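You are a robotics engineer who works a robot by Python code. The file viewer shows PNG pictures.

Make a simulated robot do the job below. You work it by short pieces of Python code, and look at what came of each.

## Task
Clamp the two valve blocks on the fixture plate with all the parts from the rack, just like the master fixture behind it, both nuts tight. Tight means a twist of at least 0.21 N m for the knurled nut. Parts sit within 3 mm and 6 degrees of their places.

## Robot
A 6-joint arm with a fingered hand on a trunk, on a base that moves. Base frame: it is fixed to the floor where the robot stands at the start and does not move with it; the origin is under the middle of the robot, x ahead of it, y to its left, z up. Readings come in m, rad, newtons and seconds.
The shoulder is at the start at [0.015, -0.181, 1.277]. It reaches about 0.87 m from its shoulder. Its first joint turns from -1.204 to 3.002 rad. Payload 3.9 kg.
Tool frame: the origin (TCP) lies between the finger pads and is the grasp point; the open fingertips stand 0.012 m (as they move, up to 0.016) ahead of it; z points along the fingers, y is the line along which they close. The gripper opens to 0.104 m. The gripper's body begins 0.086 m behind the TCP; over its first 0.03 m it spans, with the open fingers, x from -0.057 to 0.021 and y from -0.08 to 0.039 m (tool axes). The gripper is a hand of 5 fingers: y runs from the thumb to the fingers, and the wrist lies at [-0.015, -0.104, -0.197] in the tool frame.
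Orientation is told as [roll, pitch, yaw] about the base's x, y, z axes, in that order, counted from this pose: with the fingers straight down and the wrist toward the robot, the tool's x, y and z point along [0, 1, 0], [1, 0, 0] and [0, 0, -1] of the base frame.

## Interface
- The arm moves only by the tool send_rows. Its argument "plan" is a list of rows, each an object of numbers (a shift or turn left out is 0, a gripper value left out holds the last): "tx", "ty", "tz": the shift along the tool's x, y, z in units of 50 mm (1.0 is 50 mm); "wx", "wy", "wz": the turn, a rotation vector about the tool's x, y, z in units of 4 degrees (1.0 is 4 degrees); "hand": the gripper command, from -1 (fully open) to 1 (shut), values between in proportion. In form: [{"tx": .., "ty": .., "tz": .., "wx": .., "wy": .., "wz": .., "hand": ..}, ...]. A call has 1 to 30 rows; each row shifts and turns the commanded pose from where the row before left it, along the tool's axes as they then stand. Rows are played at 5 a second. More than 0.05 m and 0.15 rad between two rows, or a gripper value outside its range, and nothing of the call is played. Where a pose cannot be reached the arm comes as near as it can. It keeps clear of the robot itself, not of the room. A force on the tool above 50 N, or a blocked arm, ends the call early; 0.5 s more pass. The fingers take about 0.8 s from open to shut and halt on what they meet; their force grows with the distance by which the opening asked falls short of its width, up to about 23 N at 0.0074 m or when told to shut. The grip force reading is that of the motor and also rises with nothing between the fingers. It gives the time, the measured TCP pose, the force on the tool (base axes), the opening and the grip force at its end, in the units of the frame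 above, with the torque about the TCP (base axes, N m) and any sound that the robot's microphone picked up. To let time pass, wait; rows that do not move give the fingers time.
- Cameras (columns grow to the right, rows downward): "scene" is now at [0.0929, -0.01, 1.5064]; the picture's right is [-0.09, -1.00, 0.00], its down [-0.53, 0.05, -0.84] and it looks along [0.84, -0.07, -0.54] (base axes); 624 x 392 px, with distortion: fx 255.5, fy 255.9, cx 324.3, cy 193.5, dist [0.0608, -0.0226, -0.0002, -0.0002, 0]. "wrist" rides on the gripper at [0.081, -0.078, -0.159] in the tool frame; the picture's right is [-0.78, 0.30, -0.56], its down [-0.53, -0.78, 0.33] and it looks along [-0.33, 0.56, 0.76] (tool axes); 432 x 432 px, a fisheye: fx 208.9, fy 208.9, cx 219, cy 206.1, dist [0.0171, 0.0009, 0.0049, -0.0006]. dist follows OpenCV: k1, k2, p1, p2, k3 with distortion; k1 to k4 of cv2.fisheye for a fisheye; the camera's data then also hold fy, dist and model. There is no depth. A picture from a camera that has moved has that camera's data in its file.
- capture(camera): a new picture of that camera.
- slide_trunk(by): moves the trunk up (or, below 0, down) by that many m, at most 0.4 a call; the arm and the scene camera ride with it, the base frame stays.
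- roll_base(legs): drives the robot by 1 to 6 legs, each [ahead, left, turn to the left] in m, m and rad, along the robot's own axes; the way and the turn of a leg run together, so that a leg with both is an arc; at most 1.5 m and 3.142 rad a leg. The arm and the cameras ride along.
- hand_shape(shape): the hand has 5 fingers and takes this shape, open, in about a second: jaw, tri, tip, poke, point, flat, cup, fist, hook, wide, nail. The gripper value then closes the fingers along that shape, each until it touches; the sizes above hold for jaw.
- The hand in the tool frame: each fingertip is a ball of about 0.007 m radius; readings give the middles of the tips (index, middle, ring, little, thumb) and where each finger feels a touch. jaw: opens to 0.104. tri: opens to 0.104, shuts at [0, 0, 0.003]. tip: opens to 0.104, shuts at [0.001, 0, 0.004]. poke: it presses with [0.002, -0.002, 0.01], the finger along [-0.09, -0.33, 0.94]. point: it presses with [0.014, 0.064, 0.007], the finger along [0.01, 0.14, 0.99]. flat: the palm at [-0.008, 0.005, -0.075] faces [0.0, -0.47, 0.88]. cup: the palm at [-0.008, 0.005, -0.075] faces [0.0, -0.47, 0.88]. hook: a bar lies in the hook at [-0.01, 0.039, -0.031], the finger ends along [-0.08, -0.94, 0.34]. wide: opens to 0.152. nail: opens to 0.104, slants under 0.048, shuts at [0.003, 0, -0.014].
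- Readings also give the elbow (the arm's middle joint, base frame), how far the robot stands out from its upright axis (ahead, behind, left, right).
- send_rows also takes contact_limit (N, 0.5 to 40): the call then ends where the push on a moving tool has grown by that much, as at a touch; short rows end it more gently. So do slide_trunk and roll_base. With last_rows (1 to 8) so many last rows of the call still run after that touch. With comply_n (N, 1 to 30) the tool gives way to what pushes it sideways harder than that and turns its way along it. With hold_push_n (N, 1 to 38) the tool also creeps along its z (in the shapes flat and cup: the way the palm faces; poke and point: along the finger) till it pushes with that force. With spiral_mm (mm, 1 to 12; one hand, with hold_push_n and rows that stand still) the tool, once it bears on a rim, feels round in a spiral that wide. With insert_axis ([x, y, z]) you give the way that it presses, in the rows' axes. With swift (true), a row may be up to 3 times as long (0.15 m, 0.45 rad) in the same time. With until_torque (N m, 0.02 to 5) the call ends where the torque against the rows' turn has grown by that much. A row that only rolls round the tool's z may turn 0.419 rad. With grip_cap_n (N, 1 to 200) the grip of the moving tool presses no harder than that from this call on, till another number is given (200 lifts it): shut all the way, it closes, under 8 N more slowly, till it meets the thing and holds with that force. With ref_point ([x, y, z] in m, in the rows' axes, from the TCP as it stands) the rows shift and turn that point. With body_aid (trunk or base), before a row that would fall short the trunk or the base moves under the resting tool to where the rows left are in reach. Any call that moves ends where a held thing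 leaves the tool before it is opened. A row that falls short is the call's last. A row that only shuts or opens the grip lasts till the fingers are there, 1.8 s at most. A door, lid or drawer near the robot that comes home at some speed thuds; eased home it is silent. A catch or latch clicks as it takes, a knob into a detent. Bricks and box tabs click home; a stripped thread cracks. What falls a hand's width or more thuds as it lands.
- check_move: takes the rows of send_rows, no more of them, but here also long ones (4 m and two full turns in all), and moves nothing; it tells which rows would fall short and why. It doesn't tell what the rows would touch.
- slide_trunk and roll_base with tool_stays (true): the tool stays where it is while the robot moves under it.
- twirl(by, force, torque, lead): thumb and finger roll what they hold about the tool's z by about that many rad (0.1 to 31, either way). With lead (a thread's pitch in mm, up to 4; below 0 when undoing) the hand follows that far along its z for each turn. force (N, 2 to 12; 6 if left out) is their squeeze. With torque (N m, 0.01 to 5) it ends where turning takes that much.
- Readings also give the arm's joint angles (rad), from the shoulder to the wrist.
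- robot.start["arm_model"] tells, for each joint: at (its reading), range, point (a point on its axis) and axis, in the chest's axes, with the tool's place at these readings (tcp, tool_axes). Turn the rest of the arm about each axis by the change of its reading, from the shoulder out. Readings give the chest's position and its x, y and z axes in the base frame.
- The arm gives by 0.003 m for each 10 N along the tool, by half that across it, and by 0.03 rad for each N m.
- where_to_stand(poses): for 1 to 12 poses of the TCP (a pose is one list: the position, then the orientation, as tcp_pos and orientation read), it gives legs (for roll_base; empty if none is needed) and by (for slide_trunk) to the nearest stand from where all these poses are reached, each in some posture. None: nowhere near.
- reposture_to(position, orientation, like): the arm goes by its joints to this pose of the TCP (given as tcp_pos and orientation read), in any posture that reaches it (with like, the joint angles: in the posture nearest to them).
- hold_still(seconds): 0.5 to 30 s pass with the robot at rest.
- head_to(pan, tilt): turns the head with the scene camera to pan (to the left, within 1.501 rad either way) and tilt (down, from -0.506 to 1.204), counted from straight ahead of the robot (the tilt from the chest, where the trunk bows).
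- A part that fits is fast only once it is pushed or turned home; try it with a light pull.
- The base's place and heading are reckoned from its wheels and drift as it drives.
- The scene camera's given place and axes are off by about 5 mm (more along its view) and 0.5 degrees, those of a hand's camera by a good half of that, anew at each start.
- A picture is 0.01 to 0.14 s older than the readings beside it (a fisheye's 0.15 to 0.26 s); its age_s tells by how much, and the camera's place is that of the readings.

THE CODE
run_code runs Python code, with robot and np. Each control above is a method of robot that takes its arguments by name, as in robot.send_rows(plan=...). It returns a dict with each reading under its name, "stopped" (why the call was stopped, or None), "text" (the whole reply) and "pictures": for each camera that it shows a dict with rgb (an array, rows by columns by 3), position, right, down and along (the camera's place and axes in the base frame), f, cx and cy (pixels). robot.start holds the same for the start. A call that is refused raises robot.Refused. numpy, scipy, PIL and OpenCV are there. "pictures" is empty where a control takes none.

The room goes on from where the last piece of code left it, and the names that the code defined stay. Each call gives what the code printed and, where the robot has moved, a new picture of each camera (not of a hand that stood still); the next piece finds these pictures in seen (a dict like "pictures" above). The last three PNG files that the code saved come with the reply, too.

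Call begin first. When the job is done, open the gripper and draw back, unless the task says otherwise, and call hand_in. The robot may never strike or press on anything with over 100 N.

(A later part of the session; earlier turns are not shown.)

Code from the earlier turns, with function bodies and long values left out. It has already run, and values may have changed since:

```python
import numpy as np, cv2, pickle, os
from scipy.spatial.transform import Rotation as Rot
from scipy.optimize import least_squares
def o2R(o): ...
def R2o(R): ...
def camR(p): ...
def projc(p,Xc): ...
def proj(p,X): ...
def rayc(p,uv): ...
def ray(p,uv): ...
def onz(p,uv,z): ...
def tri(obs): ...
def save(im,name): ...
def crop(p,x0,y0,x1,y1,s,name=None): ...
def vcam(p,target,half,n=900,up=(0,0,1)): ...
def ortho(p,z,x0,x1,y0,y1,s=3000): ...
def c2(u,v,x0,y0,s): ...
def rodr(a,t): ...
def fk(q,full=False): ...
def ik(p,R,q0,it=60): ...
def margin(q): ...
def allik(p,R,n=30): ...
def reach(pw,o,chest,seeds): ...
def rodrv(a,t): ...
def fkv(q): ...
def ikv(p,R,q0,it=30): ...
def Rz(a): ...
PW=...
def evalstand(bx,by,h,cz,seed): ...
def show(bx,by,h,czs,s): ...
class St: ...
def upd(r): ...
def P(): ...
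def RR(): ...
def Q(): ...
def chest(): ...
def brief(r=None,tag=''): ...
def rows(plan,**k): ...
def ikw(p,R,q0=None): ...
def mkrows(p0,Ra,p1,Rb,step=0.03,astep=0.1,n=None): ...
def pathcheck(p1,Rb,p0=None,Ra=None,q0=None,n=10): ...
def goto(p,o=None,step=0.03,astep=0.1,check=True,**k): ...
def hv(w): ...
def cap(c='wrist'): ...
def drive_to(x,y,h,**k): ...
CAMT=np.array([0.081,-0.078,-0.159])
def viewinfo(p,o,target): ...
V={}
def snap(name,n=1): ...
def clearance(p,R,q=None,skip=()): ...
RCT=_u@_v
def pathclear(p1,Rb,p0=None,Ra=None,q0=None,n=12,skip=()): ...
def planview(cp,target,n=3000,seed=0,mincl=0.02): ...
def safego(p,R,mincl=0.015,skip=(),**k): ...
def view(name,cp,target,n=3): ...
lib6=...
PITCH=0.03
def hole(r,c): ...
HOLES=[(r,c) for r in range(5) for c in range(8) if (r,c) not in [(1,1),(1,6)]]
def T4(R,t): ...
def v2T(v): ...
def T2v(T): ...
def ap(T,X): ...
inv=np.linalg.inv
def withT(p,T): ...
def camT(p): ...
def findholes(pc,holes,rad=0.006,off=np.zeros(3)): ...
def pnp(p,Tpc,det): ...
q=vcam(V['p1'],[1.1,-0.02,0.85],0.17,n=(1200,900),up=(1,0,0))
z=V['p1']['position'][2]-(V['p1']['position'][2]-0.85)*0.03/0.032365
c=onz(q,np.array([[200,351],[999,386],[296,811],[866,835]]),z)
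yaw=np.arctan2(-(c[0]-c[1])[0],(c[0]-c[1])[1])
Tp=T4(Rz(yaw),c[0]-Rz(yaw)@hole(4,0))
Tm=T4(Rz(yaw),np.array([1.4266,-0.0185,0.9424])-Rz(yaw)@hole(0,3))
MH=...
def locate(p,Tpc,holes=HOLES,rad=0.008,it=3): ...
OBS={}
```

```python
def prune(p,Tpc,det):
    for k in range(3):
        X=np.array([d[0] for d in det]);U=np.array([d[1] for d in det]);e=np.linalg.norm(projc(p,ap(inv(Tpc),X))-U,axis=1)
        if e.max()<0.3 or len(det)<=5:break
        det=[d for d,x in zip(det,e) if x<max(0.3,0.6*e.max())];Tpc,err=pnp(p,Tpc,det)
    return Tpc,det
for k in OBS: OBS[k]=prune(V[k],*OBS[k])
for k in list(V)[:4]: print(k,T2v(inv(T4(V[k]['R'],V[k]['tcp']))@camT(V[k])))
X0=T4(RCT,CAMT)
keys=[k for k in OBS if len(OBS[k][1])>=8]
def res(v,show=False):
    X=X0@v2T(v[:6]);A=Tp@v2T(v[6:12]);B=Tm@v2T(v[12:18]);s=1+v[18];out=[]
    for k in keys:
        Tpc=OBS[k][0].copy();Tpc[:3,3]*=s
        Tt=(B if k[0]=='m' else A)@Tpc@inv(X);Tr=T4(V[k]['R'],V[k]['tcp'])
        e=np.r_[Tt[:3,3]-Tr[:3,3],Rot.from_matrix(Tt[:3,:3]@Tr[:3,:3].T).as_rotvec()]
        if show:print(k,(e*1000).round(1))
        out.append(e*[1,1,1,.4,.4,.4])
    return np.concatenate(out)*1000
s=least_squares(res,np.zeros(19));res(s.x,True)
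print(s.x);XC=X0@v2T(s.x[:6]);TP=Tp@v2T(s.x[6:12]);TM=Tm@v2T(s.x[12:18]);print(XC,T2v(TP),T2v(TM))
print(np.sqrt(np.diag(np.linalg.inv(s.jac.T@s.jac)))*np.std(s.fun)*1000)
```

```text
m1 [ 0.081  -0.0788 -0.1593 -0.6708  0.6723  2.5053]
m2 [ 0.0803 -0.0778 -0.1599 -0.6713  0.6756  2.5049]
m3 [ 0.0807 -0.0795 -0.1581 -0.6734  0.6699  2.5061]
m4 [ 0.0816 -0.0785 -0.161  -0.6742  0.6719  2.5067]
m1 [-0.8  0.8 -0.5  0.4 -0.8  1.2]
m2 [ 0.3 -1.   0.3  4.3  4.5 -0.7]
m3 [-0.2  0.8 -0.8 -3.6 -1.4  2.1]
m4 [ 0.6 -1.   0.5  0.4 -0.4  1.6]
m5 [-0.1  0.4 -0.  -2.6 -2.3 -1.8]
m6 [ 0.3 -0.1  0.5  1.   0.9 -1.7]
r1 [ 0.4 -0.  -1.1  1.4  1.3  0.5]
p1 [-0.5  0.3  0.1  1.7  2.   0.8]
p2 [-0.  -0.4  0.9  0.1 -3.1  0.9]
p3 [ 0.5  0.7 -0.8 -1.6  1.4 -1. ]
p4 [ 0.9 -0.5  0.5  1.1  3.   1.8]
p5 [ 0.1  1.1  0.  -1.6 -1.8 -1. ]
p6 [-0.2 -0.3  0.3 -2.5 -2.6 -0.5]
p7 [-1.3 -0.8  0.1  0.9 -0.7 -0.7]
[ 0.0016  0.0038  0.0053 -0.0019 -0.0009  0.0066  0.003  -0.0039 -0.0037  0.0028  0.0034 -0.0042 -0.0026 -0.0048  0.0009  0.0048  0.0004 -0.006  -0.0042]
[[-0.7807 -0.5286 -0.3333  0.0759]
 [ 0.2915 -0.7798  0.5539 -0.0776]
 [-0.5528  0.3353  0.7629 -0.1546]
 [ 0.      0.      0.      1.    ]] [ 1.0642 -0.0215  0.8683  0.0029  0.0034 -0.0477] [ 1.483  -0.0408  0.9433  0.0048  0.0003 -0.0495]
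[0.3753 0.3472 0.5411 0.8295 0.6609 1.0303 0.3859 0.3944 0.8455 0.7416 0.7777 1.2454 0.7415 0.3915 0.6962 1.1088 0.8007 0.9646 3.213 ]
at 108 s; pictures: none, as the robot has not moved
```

```python
# refit with pitch fixed at 30 mm; test whether the picture's own pose is an independent reading
s=least_squares(lambda v:res(np.r_[v,0]),s.x[:18]);XC=X0@v2T(s.x[:6]);TP=Tp@v2T(s.x[6:12]);TM=Tm@v2T(s.x[12:18]);print(XC,T2v(TP),T2v(TM),np.std(s.fun))
D=np.array([T2v(inv(X0)@inv(T4(p['R'],p['tcp']))@camT(p)) for p in V.values()]);print(D.mean(0),D.std(0));XN=X0@v2T(D.mean(0))
for k in keys:
    Tt=(TM if k[0]=='m' else TP)@OBS[k][0]@inv(XC);Tr=camT(V[k])@inv(XN)
    print(k,(np.r_[Tt[:3,3]-Tr[:3,3],Rot.from_matrix(Tt[:3,:3]@Tr[:3,:3].T).as_rotvec()]*1000).round(1))
C={}
for k,p in V.items():
    C[k]=withT(p,OBS[k][0] if k in keys else inv(TP)@T4(p['R'],p['tcp'])@XC)
def back(k,tgt,half,n,up,uv):
    qq=vcam(V[k],tgt,half,n=n,up=up);return proj(V[k],qq['position']+ray(qq,np.array(uv,float)))
pk={'r1':dict(pin0=(104,120),pin1=(333,126),pin2=(566,133),pin3=(799,141),pin4=(1036,149),pin5=(1275,158),postT=(556,343),postS=(788,361),sAh=(667,543),sAe=(776,562),sBh=(682,715),sBe=(794,719),w0=(548,885),w1=(761,894),nut0=(118,868),nut1=(329,858),cap0=(965,843),cap1=(1168,890),brL=(135,289),brR=(308,294),alL=(981,335),alR=(1151,340),brFL=(89,459),alFL=(948,508),alFR=(1184,511),alBL=(948,291),parL_BR=(361,549),parL_FR=(355,681),parR_BL=(987,576),parR_FL=(986,707),sB_FL=(488,747),sB_FR=(838,763),sB_BR=(840,681),pin2b=(592,216),pin3b=(784,222)),
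'r4':dict(pin0=(212,122),pin1=(394,123),pin2=(583,126),pin3=(773,128),pin4=(966,130),pin5=(1167,132),postT=(560,237),postS=(771,276),sAh=(656,471),sAe=(768,486),sBh=(668,623),sBe=(796,627),w0=(490,813),w1=(769,826),nut1=(215,765),cap0=(1018,753),cap1=(1298,811),brL=(195,241),brR=(346,244),alL=(943,291),alR=(1099,293),brFL=(103,349),alFL=(927,405),alFR=(1170,407),alBL=(910,267),parL_BR=(341,480),parL_FR=(305,594),parR_BL=(988,499),parR_FL=(1008,619),sB_FL=(441,659),sB_FR=(849,671),sB_BR=(845,592)),
'r2':dict(pin1=(467,39),pin2=(683,106),pin3=(869,171),postT=(668,260),postS=(851,345),sAh=(703,514),sAe=(804,547),sBh=(717,687),sBe=(827,702),w0=(573,870),w1=(809,890),nut1=(297,816),cap0=(995,838),cap1=(1167,897),brL=(194,121),brR=(394,177),alL=(977,374),alR=(1094,405),brFL=(97,264),alFL=(968,504),alFR=(1136,535),alBL=(952,343),parL_BR=(369,468),parL_FR=(338,603),parR_BL=(981,591),parR_FL=(990,707),sB_FL=(503,702),sB_FR=(866,747),sB_BR=(866,668),pin2b=(621,230),pin3b=(789,279))}
UV={k:dict(zip(d,back(k,[1.27 if k=='r4' else 1.28,-0.035,0.85],0.21,(1400,1000),(1,0,0),list(d.values())))) for k,d in pk.items()}
names=list(pk['r1'])
PT0=np.array([tri([(C[k],UV[k][n]) for k in UV if n in UV[k]])[0] for n in names])
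C0={k:camT(C[k]) for k in C}
def rb(v):
    out=[];X=v[12:].reshape(-1,3)
    for k in UV:
        d={'r1':np.zeros(6),'r2':v[:6],'r4':v[6:12]}[k];Ti=inv(C0[k]@v2T(d))
        out+= [(projc(V[k],ap(Ti,X[names.index(n)]))-UV[k][n])/0.25 for n in UV[k]]
    return np.r_[np.concatenate(out),v[:12]/np.array([7e-4]*3+[2.5e-3]*3+[7e-4]*3+[2.5e-3]*3)]
s=least_squares(rb,np.r_[np.zeros(12),PT0.ravel()],loss='soft_l1');print(s.x[:12])
C['r2']=withT(V['r2'],C0['r2']@v2T(s.x[:6]));C['r4']=withT(V['r4'],C0['r4']@v2T(s.x[6:12]))
RK={}
for n in names:
    X,e=tri([(C[k],UV[k][n]) for k in UV if n in UV[k]]);RK[n]=X;print(n,(X*1000).round(1),e)
```

```text
[[-0.7806 -0.5287 -0.3333  0.0762]
 [ 0.2916 -0.7798  0.554  -0.0776]
 [-0.5528  0.3353  0.7629 -0.155 ]
 [ 0.      0.      0.      1.    ]] [ 1.0639 -0.0213  0.8675  0.0029  0.0034 -0.0477] [ 1.4838 -0.0406  0.9426  0.0047  0.0002 -0.0494] 0.6805424052455066
[ 0.0003 -0.0002 -0.0003 -0.0003  0.0011 -0.0009] [0.0007 0.001  0.0007 0.0013 0.0012 0.001 ]
m1 [-0.6  0.2  0.1 -0.2 -1.1 -1.2]
m2 [-0.1 -0.7 -0.3  4.1  6.8 -3.3]
m3 [ 1.  -0.8 -0.4 -4.7 -2.   1.3]
m4 [ 0.8  0.5 -0.7  0.4 -0.9  1.7]
m5 [-1.6 -0.4 -1.3 -2.4 -1.2 -3.4]
m6 [ 0.8 -1.3  0.1  0.8 -0.1 -0.4]
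r1 [ 2.1 -0.7  0.2  1.1 -0.7  1.6]
p1 [-0.3 -0.3 -1.2  1.   3.7  2.2]
p2 [-0.5  0.1 -0.7 -0.4 -2.6  2.5]
p3 [-0.6  0.4 -0.5 -1.   3.6 -0.7]
p4 [ 0.7 -0.1  0.3  1.5  1.4 -0.7]
p5 [-1.1 -0.   0.  -0.9 -2.4 -1.4]
p6 [-0.5 -1.   0.8 -2.3 -1.8  0.2]
p7 [-1.3 -0.1  0.2  1.3 -0.5 -0.7]
[ 0.0001  0.0003  0.0003  0.      0.0027 -0.0028 -0.0004  0.0001  0.0002 -0.     -0.0022 -0.0022]
pin0 [294.6 138.5  54. ] [0.02, 0.02]
pin1 [294.8  83.2  53.6] [0.39, 0.44, 0.77]
pin2 [295.4  27.1  53.6] [0.21, 0.07, 0.23]
pin3 [295.5 -28.7  53.2] [0.29, 0.22, 0.41]
pin4 [295.9 -84.6  53.4] [0.06, 0.06]
pin5 [ 295.6 -141.3   53.5] [0.18, 0.19]
postT [245.1  27.2  51.3] [0.11, 0.17, 0.14]
postS [245.1 -28.6  39.7] [0.28, 0.23, 0.45]
sAh [200.9   0.7  10.1] [0.05, 0.15, 0.09]
sAe [197.2 -29.    9.9] [0.06, 0.15, 0.16]
sBh [155.4  -5.3   9.6] [0.05, 0.26, 0.2]
sBe [155.6 -35.3   9.7] [0.05, 0.12, 0.06]
w0 [110.3  27.4  11.9] [0.18, 0.19, 0.2]
w1 [110.3 -28.5  11.4] [0.38, 0.44, 0.25]
nut0 [183.3  -9.6 296.5] [0.0]
nut1 [115.7  83.8  16.9] [0.11, 0.26, 0.36]
cap0 [126.1 -80.2  13. ] [0.08, 0.19, 0.13]
cap1 [ 116.4 -132.9   12.8] [0.16, 0.48, 0.43]
brL [257.6 136.   38.8] [0.14, 0.11, 0.13]
brR [258.3  92.5  38.2] [0.14, 0.05, 0.15]
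alL [257.4 -79.   26.3] [0.01, 0.14, 0.11]
alR [ 258.1 -123.1   25.9] [0.15, 0.28, 0.23]
brFL [214.7 143.6  37.4] [0.35, 0.43, 0.34]
alFL [211.7 -70.3  27. ] [0.71, 1.47, 0.45]
alFR [ 214.3 -131.1   25.6] [0.45, 0.29, 0.52]
alBL [268.  -70.9  25.9] [0.69, 0.23, 0.83]
parL_BR [195.8  84.6   9. ] [0.49, 0.59, 0.07]
parL_FR [161.1  84.1   8.1] [0.82, 0.17, 1.2]
parR_BL [195.5 -86.3   8.6] [0.23, 0.1, 0.21]
parR_FL [161.  -86.1   7.9] [0.3, 0.58, 0.32]
sB_FL [144.7  46.1   9.2] [0.06, 0.05, 0.04]
sB_FR [145.1 -46.9   9.2] [0.47, 0.2, 0.6]
sB_BR [166.1 -47.3   8.9] [0.1, 0.23, 0.21]
pin2b [294.9  27.5   1.9] [0.6, 0.61]
pin3b [294.3 -28.1   3. ] [0.1, 0.09]
at 108 s; pictures: none, as the robot has not moved
```

```python
lib7=r'''
from scipy.spatial import ConvexHull
from scipy.ndimage import map_coordinates, gaussian_filter1d
_a=np.linspace(0,2*np.pi,40,endpoint=False);_C=np.c_[np.cos(_a),np.sin(_a),0*_a]
def cylV(x,y,z0,z1,d,ch=0.0007):
    r=d/2;return np.vstack([_C*rr+[x,y,z] for rr,z in [(r-ch,z0),(r,z0+ch),(r,z1-ch),(r-ch,z1)]])
def boxV(x,y,yaw,lx,ly,z0,z1):
    c=np.array([[a*lx/2,b*ly/2,z] for z in (z0,z1) for a,b in [(-1,-1),(1,-1),(1,1),(-1,1)]]);return c@Rz(yaw).T+[x,y,0]
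def samples(pc,Vx,sp=1.0):
    Xc=(Vx-pc['position'])@camR(pc);a=Xc.mean(0);a/=np.linalg.norm(a);e1=np.cross(a,[0,1.,0]);e1/=np.linalg.norm(e1);e2=np.cross(a,e1)
    h=ConvexHull(np.c_[Xc@e1,Xc@e2]/(Xc@a)[:,None]).vertices;U=projc(pc,Xc)
    I=h;J=np.roll(h,-1);L=np.linalg.norm(U[J]-U[I],axis=1);S=np.r_[0,np.cumsum(L)]
    s=np.arange(0.5*sp,S[-1],sp);k=np.searchsorted(S,s)-1;t=(s-S[k])/L[k];i=I[k];j=J[k]
    u=proj(pc,Vx[i]*(1-t[:,None])+Vx[j]*t[:,None]);tg=proj(pc,Vx[i]*(1-t[:,None]-.01)+Vx[j]*(t[:,None]+.01))-u
    n=np.c_[tg[:,1],-tg[:,0]];n/=np.linalg.norm(n,axis=1,keepdims=True)
    n*=np.sign(np.sum(n*(u-U.mean(0)),1))[:,None]
    return i,j,t,u,n
def feat(rgb,col):
    f=np.asarray(rgb,np.float32);R,G,B=f[...,0],f[...,1],f[...,2];s=R+G+B+20
    if col=='red': return (R-(G+B)/2)
    if col=='green': return (G-(R+B)/2)*2
    if col=='blue': return (B-(R+G)/2)*1.3
    if col=='orange': return R-B
    if col=='yellow': return ((R+G)/2-B)
    if col=='dark': return -(R+G+B)/3
    if col=='bright': return (R+G+B)/3
    return f
def edges(F,u,n,rng=2.5,thr=3.0):
    d=np.arange(-rng-1,rng+1.01,0.2);pts=u[:,None]+n[:,None]*d[None,:,None];co=[pts[...,1],pts[...,0]]
    if F.ndim==3:
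        g=np.sqrt(sum(gaussian_filter1d(map_coordinates(F[...,c],co,order=3,mode='nearest'),2,axis=1,order=1)**2 for c in range(3)))/0.2/1.7
    else: g=-gaussian_filter1d(map_coordinates(F,co,order=3,mode='nearest'),2,axis=1,order=1)/0.2
    w=np.abs(d)<=rng;gg=np.where(w,g,-1e9);k=gg.argmax(1);r=np.arange(len(u));a,b,c=g[r,k-1],g[r,k],g[r,k+1]
    ok=(b>thr)&(b>=a)&(b>=c)&(np.hypot(u[:,0]-219,u[:,1]-206)<232)&(u.min(1)>2)&(u.max(1)<429)
    return d[k]+0.2*0.5*(a-c)/np.minimum(a-2*b+c,-1e-9),ok,b
def fit(model,x0,pcs,col,sig=None,keep=None,rngs=(3,2,1.2,1.0),verbose=False,thr=3.0):
    x0=np.array(x0,float);x=x0.copy();Fs=[feat(p['rgb'],col) for p in pcs];sig=np.full(len(x),0.01) if sig is None else np.array(sig,float)
    for rng in rngs:
        D=[];Vx=model(x)
        for p,F in zip(pcs,Fs):
            i,j,t,u,n=samples(p,Vx);d,ok,b=edges(F,u,n,rng,thr)
            if keep is not None: ok&=keep(p,Vx[i]*(1-t[:,None])+Vx[j]*t[:,None],u,n)
            if ok.sum()>3:
                ok&=b>0.3*np.median(b[ok]);D.append((p,i[ok],j[ok],t[ok,None],(u+n*d[:,None])[ok],n[ok]))
        if not D: return x,dict(n=0,rms=9,sd=sig)
        def f(z):
            Vx=model(x0+z*sig);o=[np.sum((proj(p,Vx[i]*(1-t)+Vx[j]*t)-e)*n,1) for p,i,j,t,e,n in D]
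            return np.r_[np.concatenate(o),z*0.3]
        s=least_squares(f,(x-x0)/sig,loss='cauchy',f_scale=0.15*rng+0.1,diff_step=None);x=x0+s.x*sig
    r=s.fun[:-len(x)];return x,dict(n=len(r),rms=round(float(1.48*np.median(np.abs(r))),2),sd=np.sqrt(np.diag(np.linalg.inv(s.jac.T@s.jac)))*sig*0.4)
def overlay(pc,tgt,half,shapes,n=600,up=(0,0,1),pts=()):
    q=vcam(pc,tgt,half,n=n,up=up);im=q['rgb'].copy()
    for Vx in shapes:
        u=proj(q,Vx);h=ConvexHull(u).vertices;cv2.polylines(im,[(u[h]*16).astype(np.int32)],True,(255,0,255),1,cv2.LINE_AA,4)
    for X in pts:
        u=proj(q,np.array(X));cv2.drawMarker(im,(int(round(u[0])),int(round(u[1]))),(0,255,255),cv2.MARKER_CROSS,12,1)
    return im
def mm(x): return (np.array(x)*1000).round(1)
'''
open('lib7.py','w').write(lib7); exec(lib7)
def infov(p,X,lim=215):
    u=proj(p,np.array(X));return np.hypot(u[0]-219,u[1]-206)<lim and u.min()>10 and u.max()<421 and not (u[0]>195 and 150<u[1]<330)
rv=['r1','r2','r4','p1','p3','p5','p6','p7']
FIT={};SH=[]
for i in range(6):
    x,y=0.295,0.14-0.056*i;m=lambda v:cylV(*v)
    ks=[k for k in rv if infov(C[k],[x,y,0.03])]
    v,inf=fit(m,[x,y-0.0005,0.0,0.054,0.014],[C[k] for k in ks],'red');print('pin',i,ks,mm(v),inf['n'],inf['rms']);FIT['pin%d'%i]=v;SH.append(m(v))
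for n,x,y,h,d,col in [('postT',.245,.027,.047,.016,'green'),('postS',.245,-.0285,.035,.016,'green'),('cap0',.126,-.080,.014,.015,'yellow'),('cap1',.1164,-.133,.014,.015,'yellow'),('w0',.110,.0275,.008,.024,'yellow'),('w1',.110,-.0285,.008,.024,'yellow'),('nut1',.1157,.0838,.017,.03,'any'),('nut0',.11,.139,.017,.03,'any')]:
    ks=[k for k in rv+['p2','p4'] if infov(C[k],[x,y,0.01])]
    v,inf=fit(m,[x,y,0.0,h,d],[C[k] for k in ks],col);print(n,ks,mm(v),inf['n'],inf['rms']);FIT[n]=v;SH.append(m(v))
for n,x0,col in [('parL',[.178,.124,0,.034,.08,0,.008],'blue'),('parR',[.178,-.126,0,.034,.08,0,.008],'blue'),('sA',[.2015,.0055,-.12,.021,.093,0,.009],'orange'),('sB',[.1555,-.0005,0,.021,.093,0,.009],'orange'),('brass',[.242,.114,0.01,.054,.06,0,.038],'yellow'),('alu',[.241,-.101,0.02,.054,.06,0,.026],'any')]:
    ks=[k for k in rv if infov(C[k],[x0[0],x0[1],0.01])];m2=lambda v:boxV(*v)
    v,inf=fit(m2,x0,[C[k] for k in ks],col,sig=[.01,.01,.1,.01,.01,.01,.01]);print(n,ks,mm(v),inf['n'],inf['rms']);FIT[n]=v;SH.append(m2(v))
save(overlay(C['r4'],[0.2,0,0.01],0.2,SH,n=(1600,1000)),'a.png')
save(overlay(C['p6'],[0.2,0,0.01],0.2,SH,n=(1600,1000)),'b.png')
```

```text
pin 0 ['r1', 'r2', 'r4', 'p1', 'p5', 'p6'] [294.9 139.3   1.1  55.3  14.1] 331 0.3
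pin 1 ['r1', 'r2', 'r4', 'p1', 'p5', 'p6'] [295.1  83.3   1.4  55.5  13.9] 414 0.32
pin 2 ['r1', 'r2', 'r4', 'p5', 'p6', 'p7'] [295.4  27.5   1.6  54.9  14.3] 409 0.34
pin 3 ['r1', 'r2', 'r4', 'p6', 'p7'] [295.3 -28.5   2.9  54.7  14.5] 337 0.32
pin 4 ['r1', 'r4', 'p6', 'p7'] [295.  -84.4   2.4  54.9  14.4] 250 0.29
pin 5 ['r4', 'p6', 'p7'] [ 296.3 -141.4    1.    53.9   14.9] 191 0.43
postT ['r1', 'r2', 'r4', 'p5', 'p6', 'p7'] [245.4  27.5   0.8  49.5  15.7] 414 0.39
postS ['r1', 'r2', 'r4', 'p5', 'p6', 'p7'] [245.5 -28.5   0.9  37.2  16. ] 332 0.38
cap0 ['r1', 'r2', 'r4', 'p1', 'p3', 'p5', 'p6', 'p7', 'p2', 'p4'] [125.7 -80.5   8.   11.5  13.7] 282 0.19
cap1 ['r2', 'r4', 'p1', 'p3', 'p5', 'p7', 'p2', 'p4'] [ 116.3 -133.7   -0.1   11.4   13.2] 239 0.24
w0 ['r1', 'r2', 'p1', 'p3', 'p5', 'p6', 'p7', 'p2', 'p4'] [110.1  28.1   5.9  10.7  23.2] 461 0.23
w1 ['r1', 'r2', 'r4', 'p1', 'p3', 'p5', 'p6', 'p7', 'p2', 'p4'] [110.  -28.1   7.2  10.7  23.2] 498 0.23
nut1 ['r1', 'r2', 'p1', 'p3', 'p5', 'p6', 'p7', 'p2'] [115.7  84.3   9.3  15.   29. ] 519 0.37
nut0 ['r1', 'p1', 'p3', 'p5', 'p2'] [110.  139.8  -7.   15.2  28.8] 272 0.45
parL ['r1', 'r2', 'r4', 'p1', 'p3', 'p5', 'p6'] [177.9 124.4  -0.5  35.   79.    2.6   9.7] 1051 0.32
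parR ['r2', 'r4', 'p1', 'p7'] [ 176.7 -124.7    0.    35.5   79.4    9.1   10.6] 573 0.25
sA ['r1', 'r2', 'r4', 'p5', 'p6', 'p7'] [ 201.5    5.8 -128.6   21.5   93.4    5.4    9.5] 925 0.22
sB ['r1', 'r2', 'r4', 'p1', 'p5', 'p6', 'p7'] [155.3  -0.1  -0.2  21.   93.    2.5  10.3] 1225 0.26
brass ['r1', 'r2', 'r4', 'p1', 'p5', 'p6'] [242.2 114.6   1.5  55.1  58.9   0.4  38.2] 991 0.33
alu ['r1', 'r2', 'r4', 'p6', 'p7'] [ 242.7 -101.6   11.1   54.3   59.3   -3.1   26.1] 555 0.31
at 108 s; pictures: a.png, b.png
```

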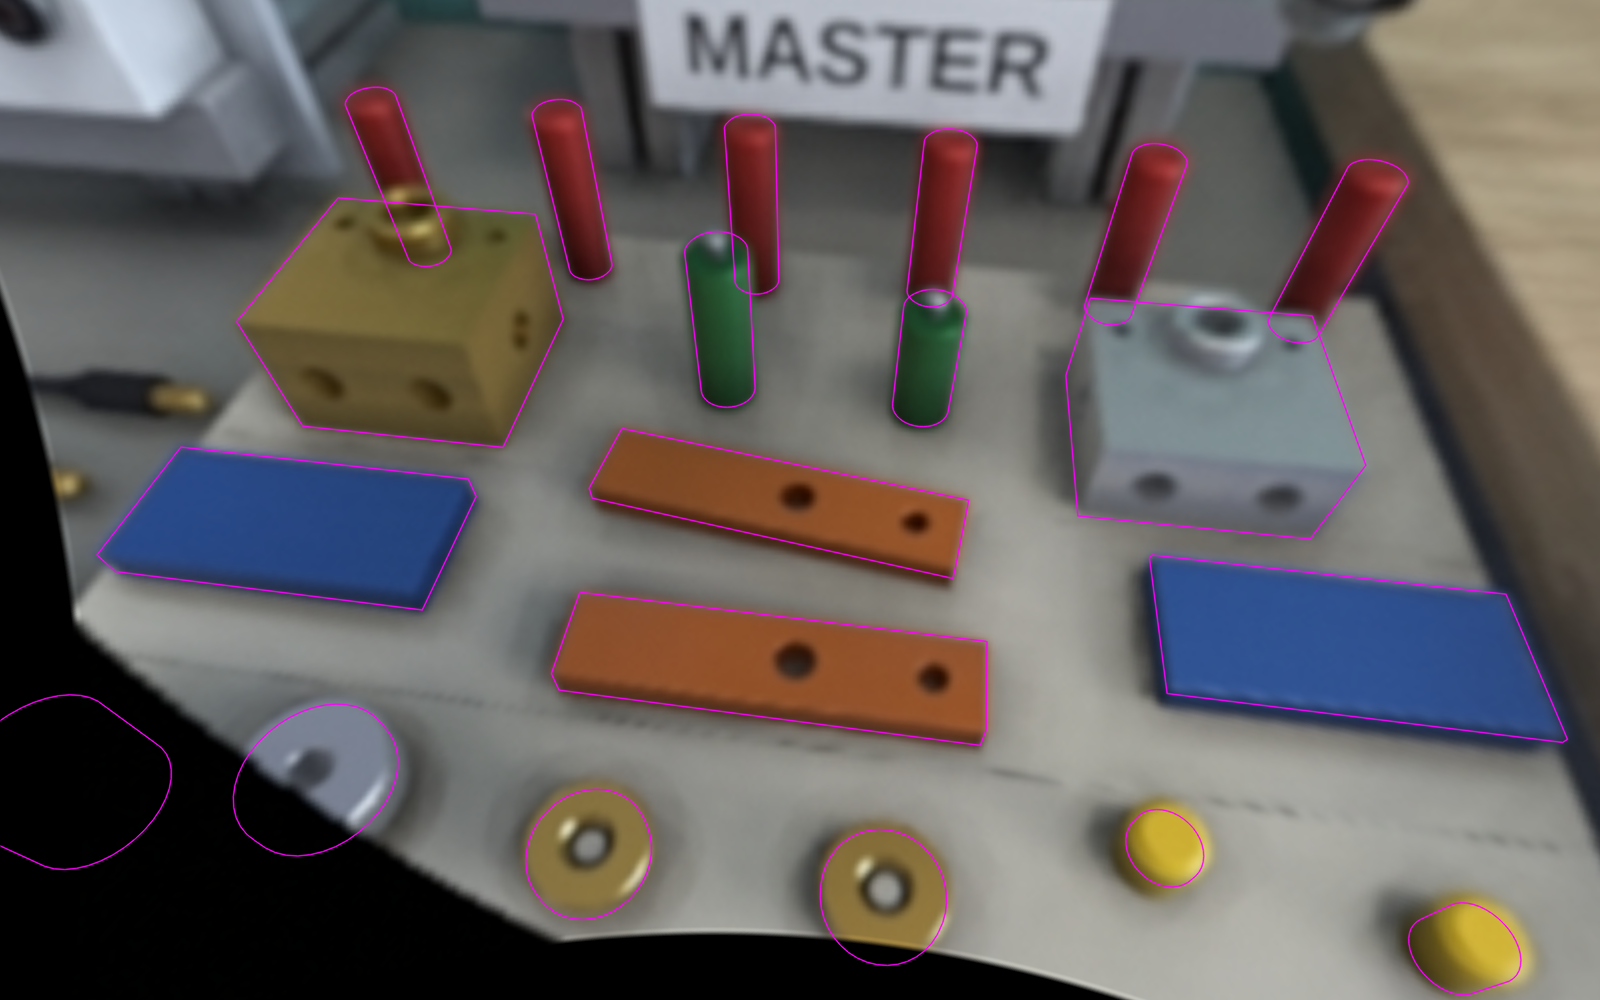

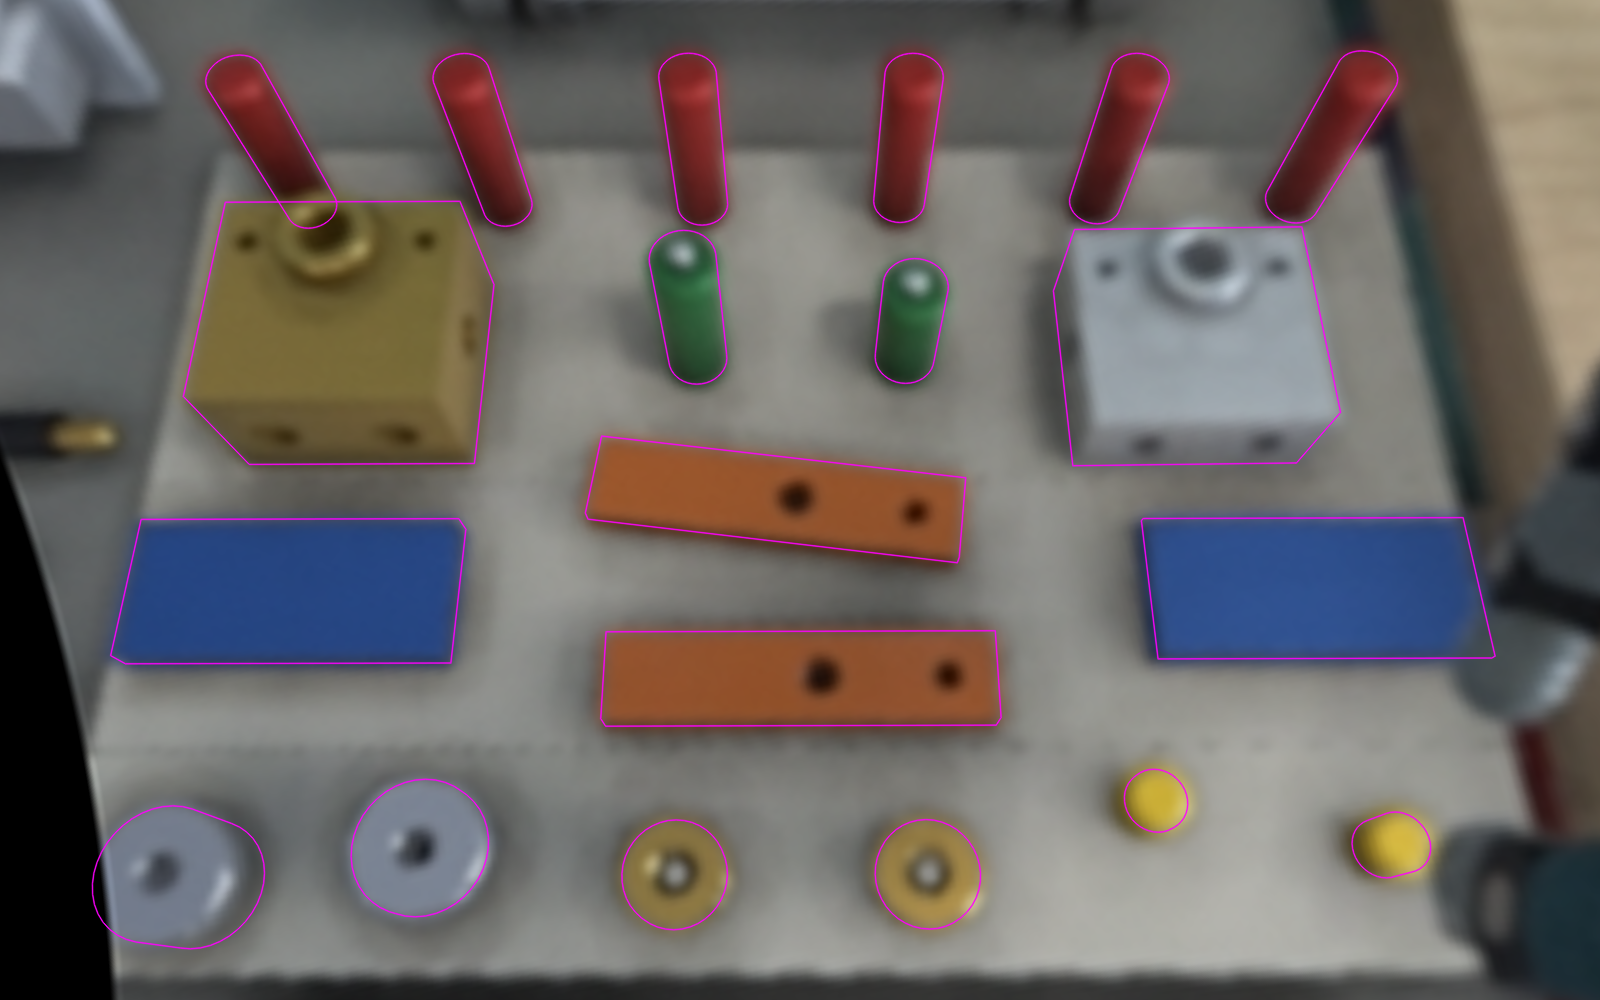

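```python
mv=['m1','m2','m3','m4','m5','m6'];MF={};SH=[]
def mfit(n,model,x0,col,ks=mv,sig=None,**k):
    ks=[k_ for k_ in ks if infov(C[k_],[x0[0],x0[1],0.03],225)]
    v,inf=fit(model,x0,[C[k_] for k_ in ks],col,sig=sig,**k);print(n,ks,mm(v),inf['n'],inf['rms']);MF[n]=v;SH.append(model(v))
cy=lambda v:cylV(*v);bx=lambda v:boxV(*v)
for h in [(2,0),(4,1),(4,2),(4,5),(4,6),(2,7)]:
    X=hole(*h);mfit('pin%d%d'%h,cy,[X[0],X[1],0,.055,.014],'red',sig=[.01,.01,.001,.01,.01])
mfit('brass',bx,[.0255,-.068,0,.055,.06,.01,.048],'yellow',sig=[.01,.01,.1,.001,.001,.001,.001])
mfit('alu',bx,[.0255,.068,0,.055,.06,.01,.036],'any',sig=[.01,.01,.1,.001,.001,.001,.001])
mfit('strapL',bx,[-.025,.075,0,.094,.022,.036,.046],'orange',sig=[.01,.01,.1,.001,.001,.001,.001])
mfit('strapR',bx,[-.025,-.075,0,.094,.022,.048,.058],'orange',sig=[.01,.01,.1,.001,.001,.001,.001])
mfit('parL',bx,[.03,.06,0,.036,.08,.0,.01],'blue',sig=[.01,.01,.1,.001,.0005,.001,.001])
mfit('parR',bx,[.03,-.06,0,.036,.08,.0,.01],'blue',sig=[.01,.01,.1,.001,.0005,.001,.001])
mfit('capL',cy,[-.03,.075,.074,.088,.015],'yellow');mfit('capR',cy,[-.03,-.075,.086,.1,.015],'yellow')
mfit('nutL',cy,[-.03,.075,.058,.068,.03],'any');mfit('nutR',cy,[-.03,-.075,.07,.08,.03],'any')
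save(overlay(C['m3'],[0.0,0,0.03],0.14,SH,n=(1500,1000)),'a.png')
save(overlay(C['m5'],[0.0,0,0.03],0.14,SH,n=(1500,1000)),'b.png')
save(overlay(C['m6'],[0.0,-0.03,0.04],0.13,SH,n=(1500,1000)),'c.png')
```

```text
pin20 ['m1', 'm2', 'm3', 'm4', 'm6'] [ -0.3 105.1   0.4  55.4  14.8] 191 0.3
pin41 ['m1', 'm2', 'm3', 'm4', 'm5', 'm6'] [59.2 74.8 -0.9 55.4 14.5] 214 0.21
pin42 ['m1', 'm2', 'm3', 'm4', 'm5', 'm6'] [59.6 44.8 -0.9 55.2 14.8] 260 0.26
pin45 ['m1', 'm2', 'm3', 'm4', 'm5', 'm6'] [ 59.9 -44.6   0.5  55.1  14.9] 226 0.29
pin46 ['m1', 'm2', 'm3', 'm4', 'm5', 'm6'] [ 60.  -74.9  -0.   55.2  14.7] 152 0.19
pin27 ['m1', 'm2', 'm3', 'm4', 'm5', 'm6'] [  -0.1 -105.5    0.7   55.4   14.4] 311 0.31
brass ['m1', 'm2', 'm3', 'm4', 'm5', 'm6'] [ 23.8 -66.2  -1.6  55.8  60.2   9.8  47.7] 654 0.26
alu ['m1', 'm2', 'm3', 'm4', 'm5', 'm6'] [23.4 66.7  4.9 56.5 60.1 10.2 36.3] 729 0.17
strapL ['m1', 'm2', 'm3', 'm4', 'm5', 'm6'] [-25.3  75.    6.2  93.2  21.6  36.5  46.2] 704 0.21
strapR ['m1', 'm2', 'm3', 'm4', 'm5', 'm6'] [-25.  -74.9  -0.7  93.6  21.7  48.4  58. ] 670 0.32
parL ['m1', 'm2', 'm3', 'm4', 'm5', 'm6'] [28.4 60.5 33.1 35.4 80.1  2.5  9.9] 259 0.4
parR ['m1', 'm2', 'm3', 'm4', 'm5', 'm6'] [ 29.7 -60.3   3.7  34.9  79.6   1.4  10.2] 271 0.29
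capL ['m1', 'm2', 'm3', 'm4', 'm5', 'm6'] [-30.7  74.5  72.9  87.6  14.2] 301 0.26
capR ['m1', 'm2', 'm3', 'm4', 'm5', 'm6'] [-30.5 -74.9  85.   98.9  14.5] 331 0.31
nutL ['m1', 'm2', 'm3', 'm4', 'm5', 'm6'] [-29.8  75.4  57.4  68.4  30.6] 331 0.47
nutR ['m1', 'm2', 'm3', 'm4', 'm5', 'm6'] [-30.1 -74.8  69.7  80.2  30.9] 422 0.31
at 108 s; pictures: a.png, b.png, c.png
```

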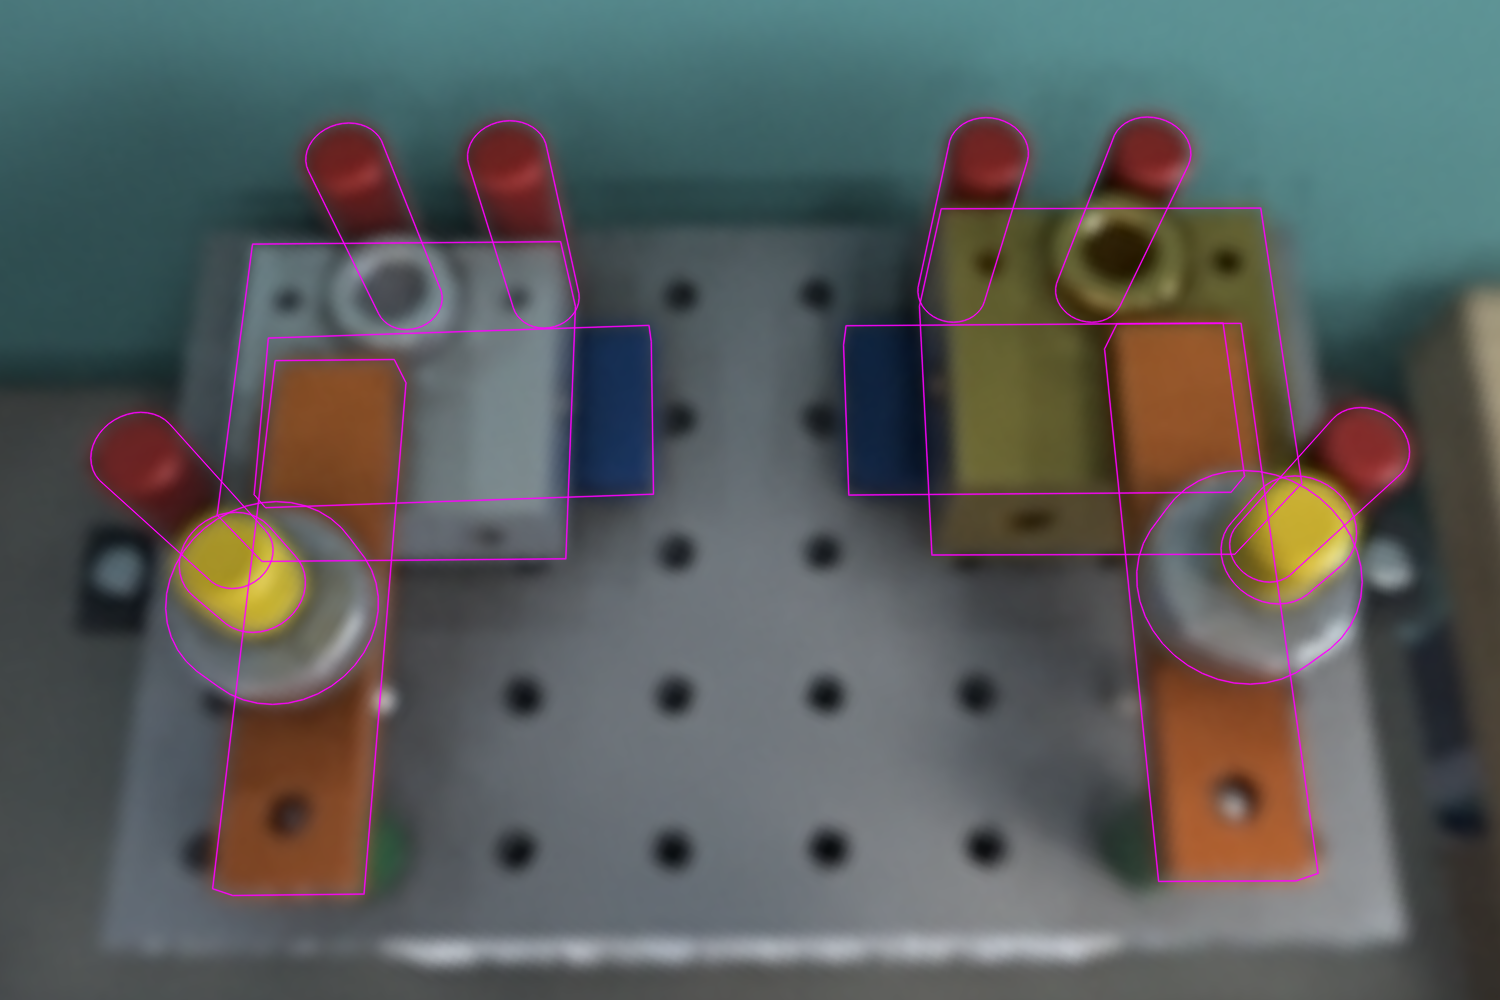

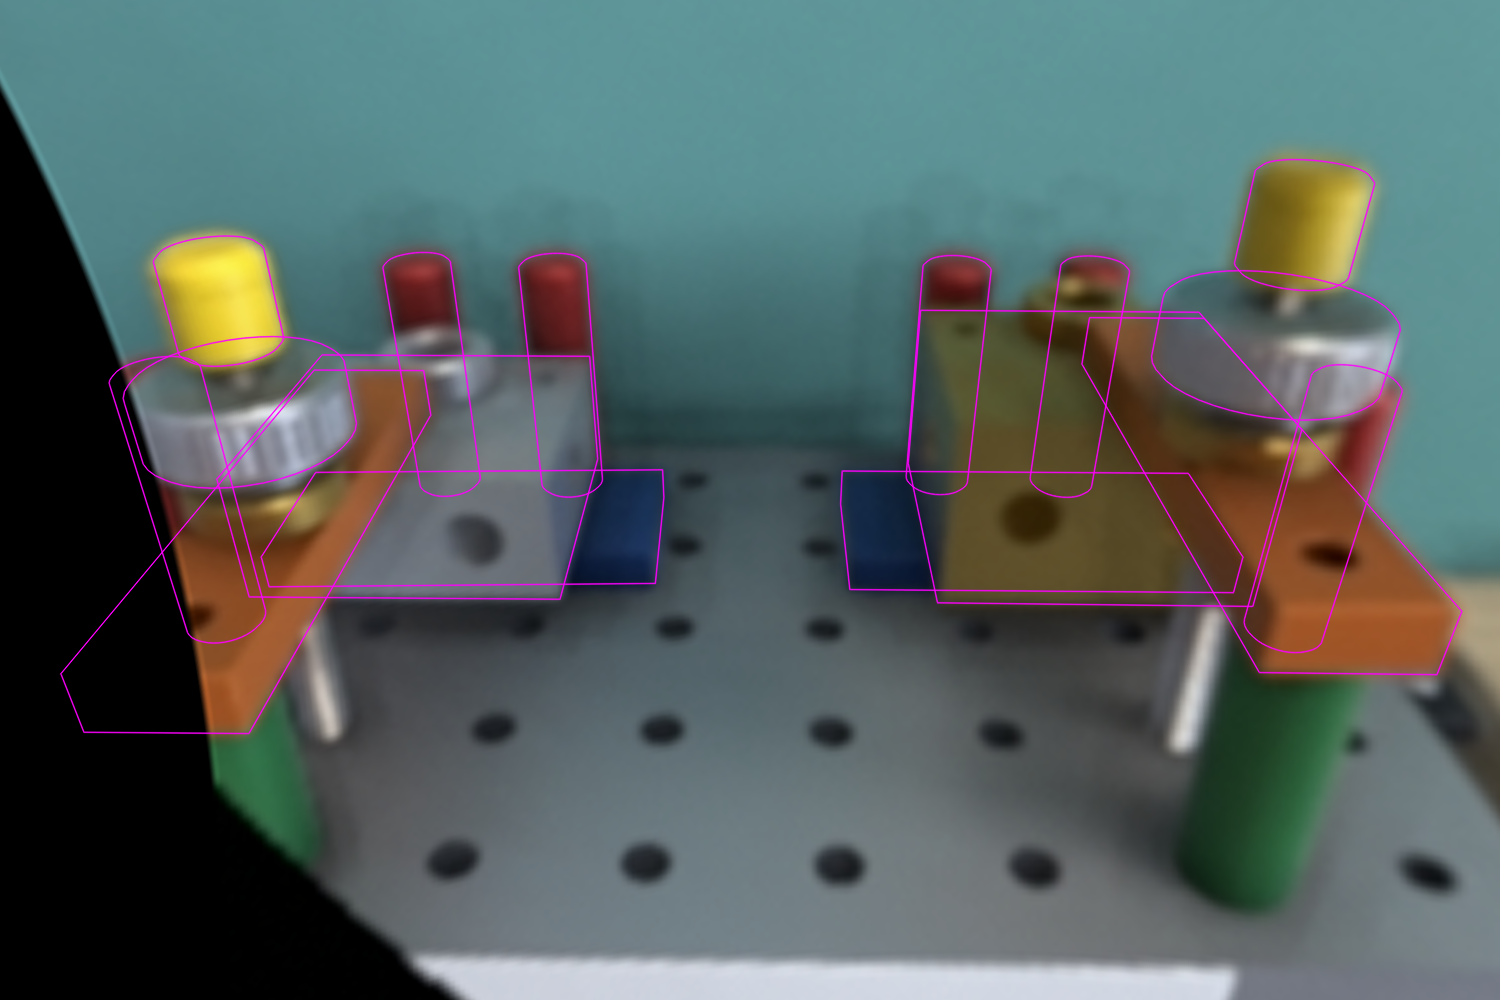

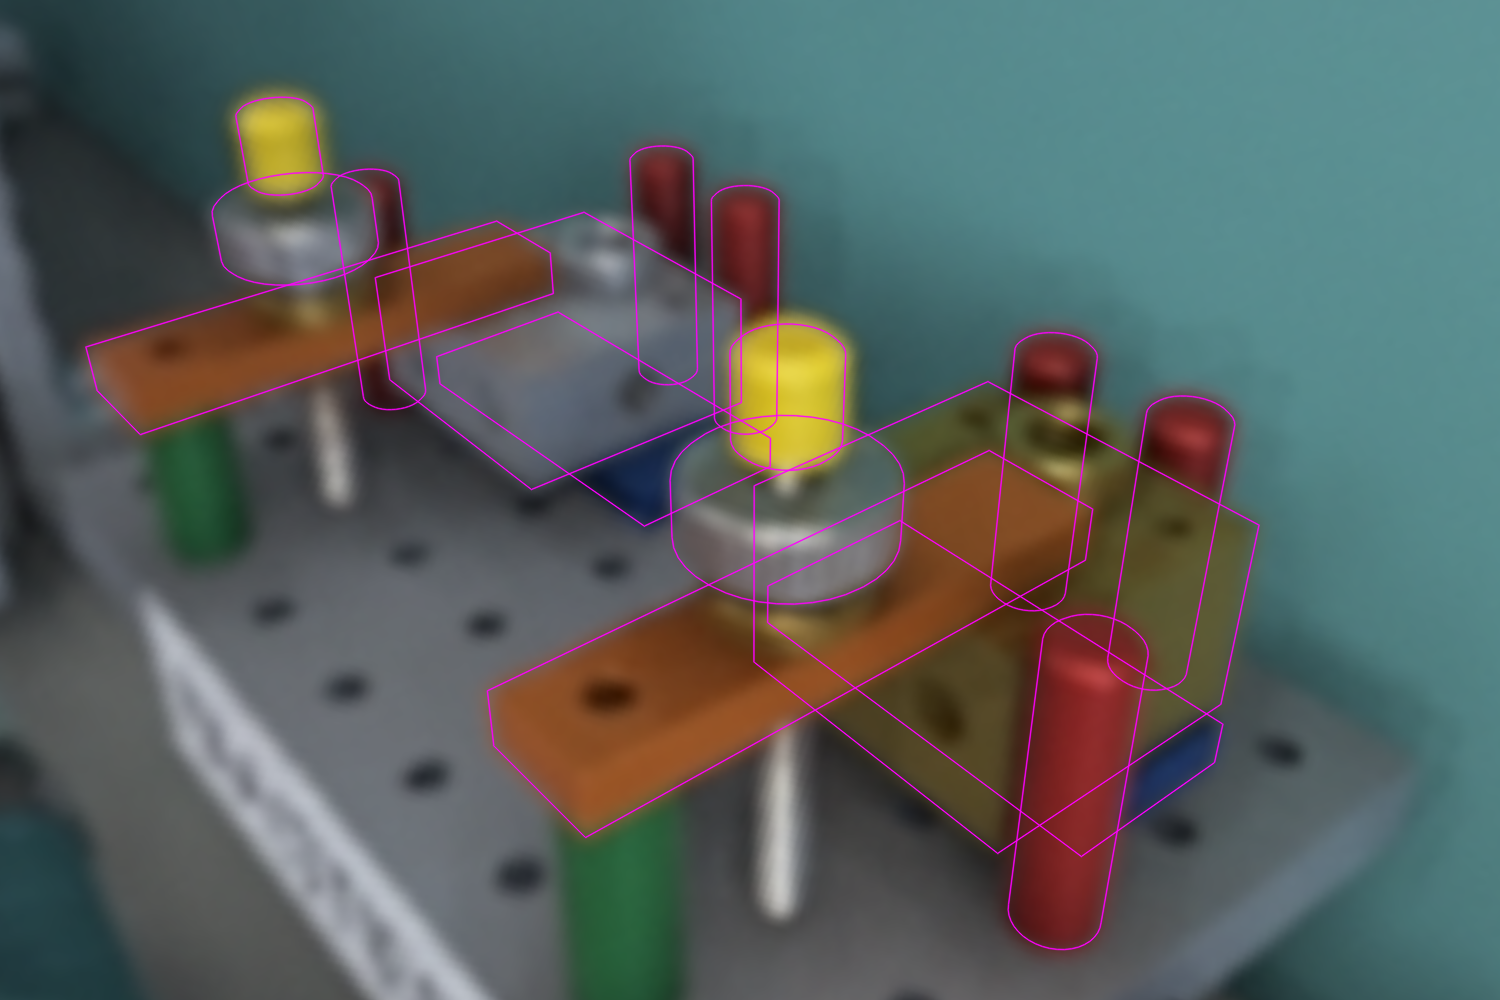

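```python
ims=[]
for y,h in [(.075,.084),(-.075,.096)]:
    row=[]
    for k in ['p1','p2','p3','p5','p7']:
        row.append(overlay(C[k],[-.03,y,h-0.02],0.035,[cylV(-.03,y,0,h,.006)],n=(360,480)))
    ims.append(np.hstack(row))
save(np.vstack(ims),'a.png')
TASK={'pinR_L':[.295,.14,.04],'pinR_R':[.295,-.14,.04],'parL':[.177,.124,.008],'parR':[.177,-.124,.008],'nut0':[.11,.14,.012],'cap1':[.116,-.133,.01],'pin41':[.06,.075,.04],'pin41h':[.06,.075,.12],'pin46':[.06,-.075,.04],'pin46h':[.06,-.075,.12],'pin20':[0,.105,.04],'pin27':[0,-.105,.04],'postL':[-.06,.075,.03],'postR':[-.06,-.075,.03],'studL':[-.03,.075,.11],'studR':[-.03,-.075,.12]}
YW=np.arange(-1.6,3.3,0.2)
def showF(bx,by,h,czs,T=TASK):
    global PW
    PW=ap(TP,np.array(list(T.values())));print('stand',bx,by,h,czs)
    print(' '*8,''.join('|' if abs(y)<0.01 or abs(y-1.6)<0.01 else ' ' for y in YW))
    M=[evalstand(bx,by,h,cz,np.array([0.6,0.4,0,1.5,0.3,-1.3,0])) for cz in czs]
    for i,n in enumerate(T):
        print('%-8s'%n,'   '.join(''.join('#' if m>0.2 else '+' if m>0.05 else '-' if m>-5 else '.' for m in mg[i]) for q,mg,el in M))
CA=np.eye(3)
showF(0.617,0.142,0.255,[1.35,1.27,1.19]);showF(0.62,0.3,0.0,[1.35,1.27,1.19]);showF(0.6,0.1,0.55,[1.35,1.27,1.19])
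```

```text
stand 0.617 0.142 0.255 [1.35, 1.27, 1.19]
                 |       |        
pinR_L   .........................   ......######.............   .....########............
pinR_R   ......###................   ...########..............   ..##########.............
parL     ..##############.........   ++++++############.......   +++++++#########+++......
parR     ###############..........   ################.........   ++##############+........
nut0     +++++++++###########.....   +++++++++########++---...   -+-----+++#####++--------
cap1     ##################.......   +################+---...-   --++############+--------
pin41    +++++++##########++------   -+++++++########+--------   --++++++##++++++---------
pin41h   -+++++++########+--------   --++++++##++++++---------   ----++++-----------------
pin46    +#################+------   --+##############+-------   -----++##########+-------
pin46h   --+##############+-------   -----++##########+-------   --------+#...###+--------
pin20    --------++#######+-------   ---------++####++--------   ----------++-------------
pin27    ++#################------   --++#####.....####+------   -----++.........##+------
postL    ---------+#######+-------   ----------+++++#++-------   --------------+++-------.
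postR    +##################+-----   --+##++++.......####-----   -------...........##-----
studL    ---------+######++-------   ---------++++++++--------   --------------++---------
studR    --++##+++......####+-----   --------.........##+-----   -------..........##------
stand 0.62 0.3 0.0 [1.35, 1.27, 1.19]
                 |       |        
pinR_L   .........................   .........................   ......####...............
pinR_R   .........................   .........................   .........................
parL     ..############...........   +++############..........   ++++############.........
parR     ...######................   .##########..............   ############.............
nut0     ++++++###########........   +++++++#########+++......   +++++++#######++----.....
cap1     ############.............   #############............   ##############...........
pin41    ################++--+....   +##############+---------   -++##########++----------
pin41h   +##############+---------   -++##########++----------   ---++++---+++------------
pin46    ################.........   +##############+--.......   -++###########+------..--
pin46h   +##############+--.......   -++###########+------..--   ----+++######+-----------
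pin20    ++++++##########+--------   +++++++########+---------   -----++++++++++----------
pin27    ################++--..---   ++##############---------   --++####..#####+---------
postL    +++++###########++-------   ++++++##########+--------   -+-++++++++++###+--------
postR    #################+-------   -+######....#####+-------   ---+++........###--------
studL    +++++###########+--------   -+++++#++++####+---------   ----------++##++---------
studR    -+##############+--------   ---++##.....####+--------   -----+.......##+---------
stand 0.6 0.1 0.55 [1.35, 1.27, 1.19]
                 |       |        
pinR_L   ......######.............   ....+#########...........   ....###########..........
pinR_R   ...########..............   .############............   .############............
parL     .#################.......   ++#################......   --++#############++--....
parR     #################........   ++################.......   ---+###......####+--.....
nut0     +###################+#...   -++###############++-----   ---++############+-------
cap1     +##################++...-   --+####.......#####+-----   ---+............###+-----
pin41    -++################+-----   ---++##############+-----   -----+++++########+------
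pin41h   ---++##############+-----   ------++++########+------   ----------+++#####+------
pin46    --+##########.######+----   ----+##..........###+----   -----.............##+----
pin46h   ----+##..........###+----   -----.............##+----   -----..............#-----
pin20    -+++++#############+-----   ---++++############+-----   ----+++++++++++####+-----
pin27    --+#####.........#####---   ----+...............##+--   ---...................#--
postL    -+++++++############+----   --+----+++++-++++###+----   -------+-----....+##+----
postR    --+######+........####+--   ----++-...............#+-   -----...................+
studL    ---++++##++++++#####+----   ----+++++----...+###+----   -----------......###-----
studR    ----++...............##--   -----.................#+-   ----...................+-
at 108 s; pictures: a.png
```

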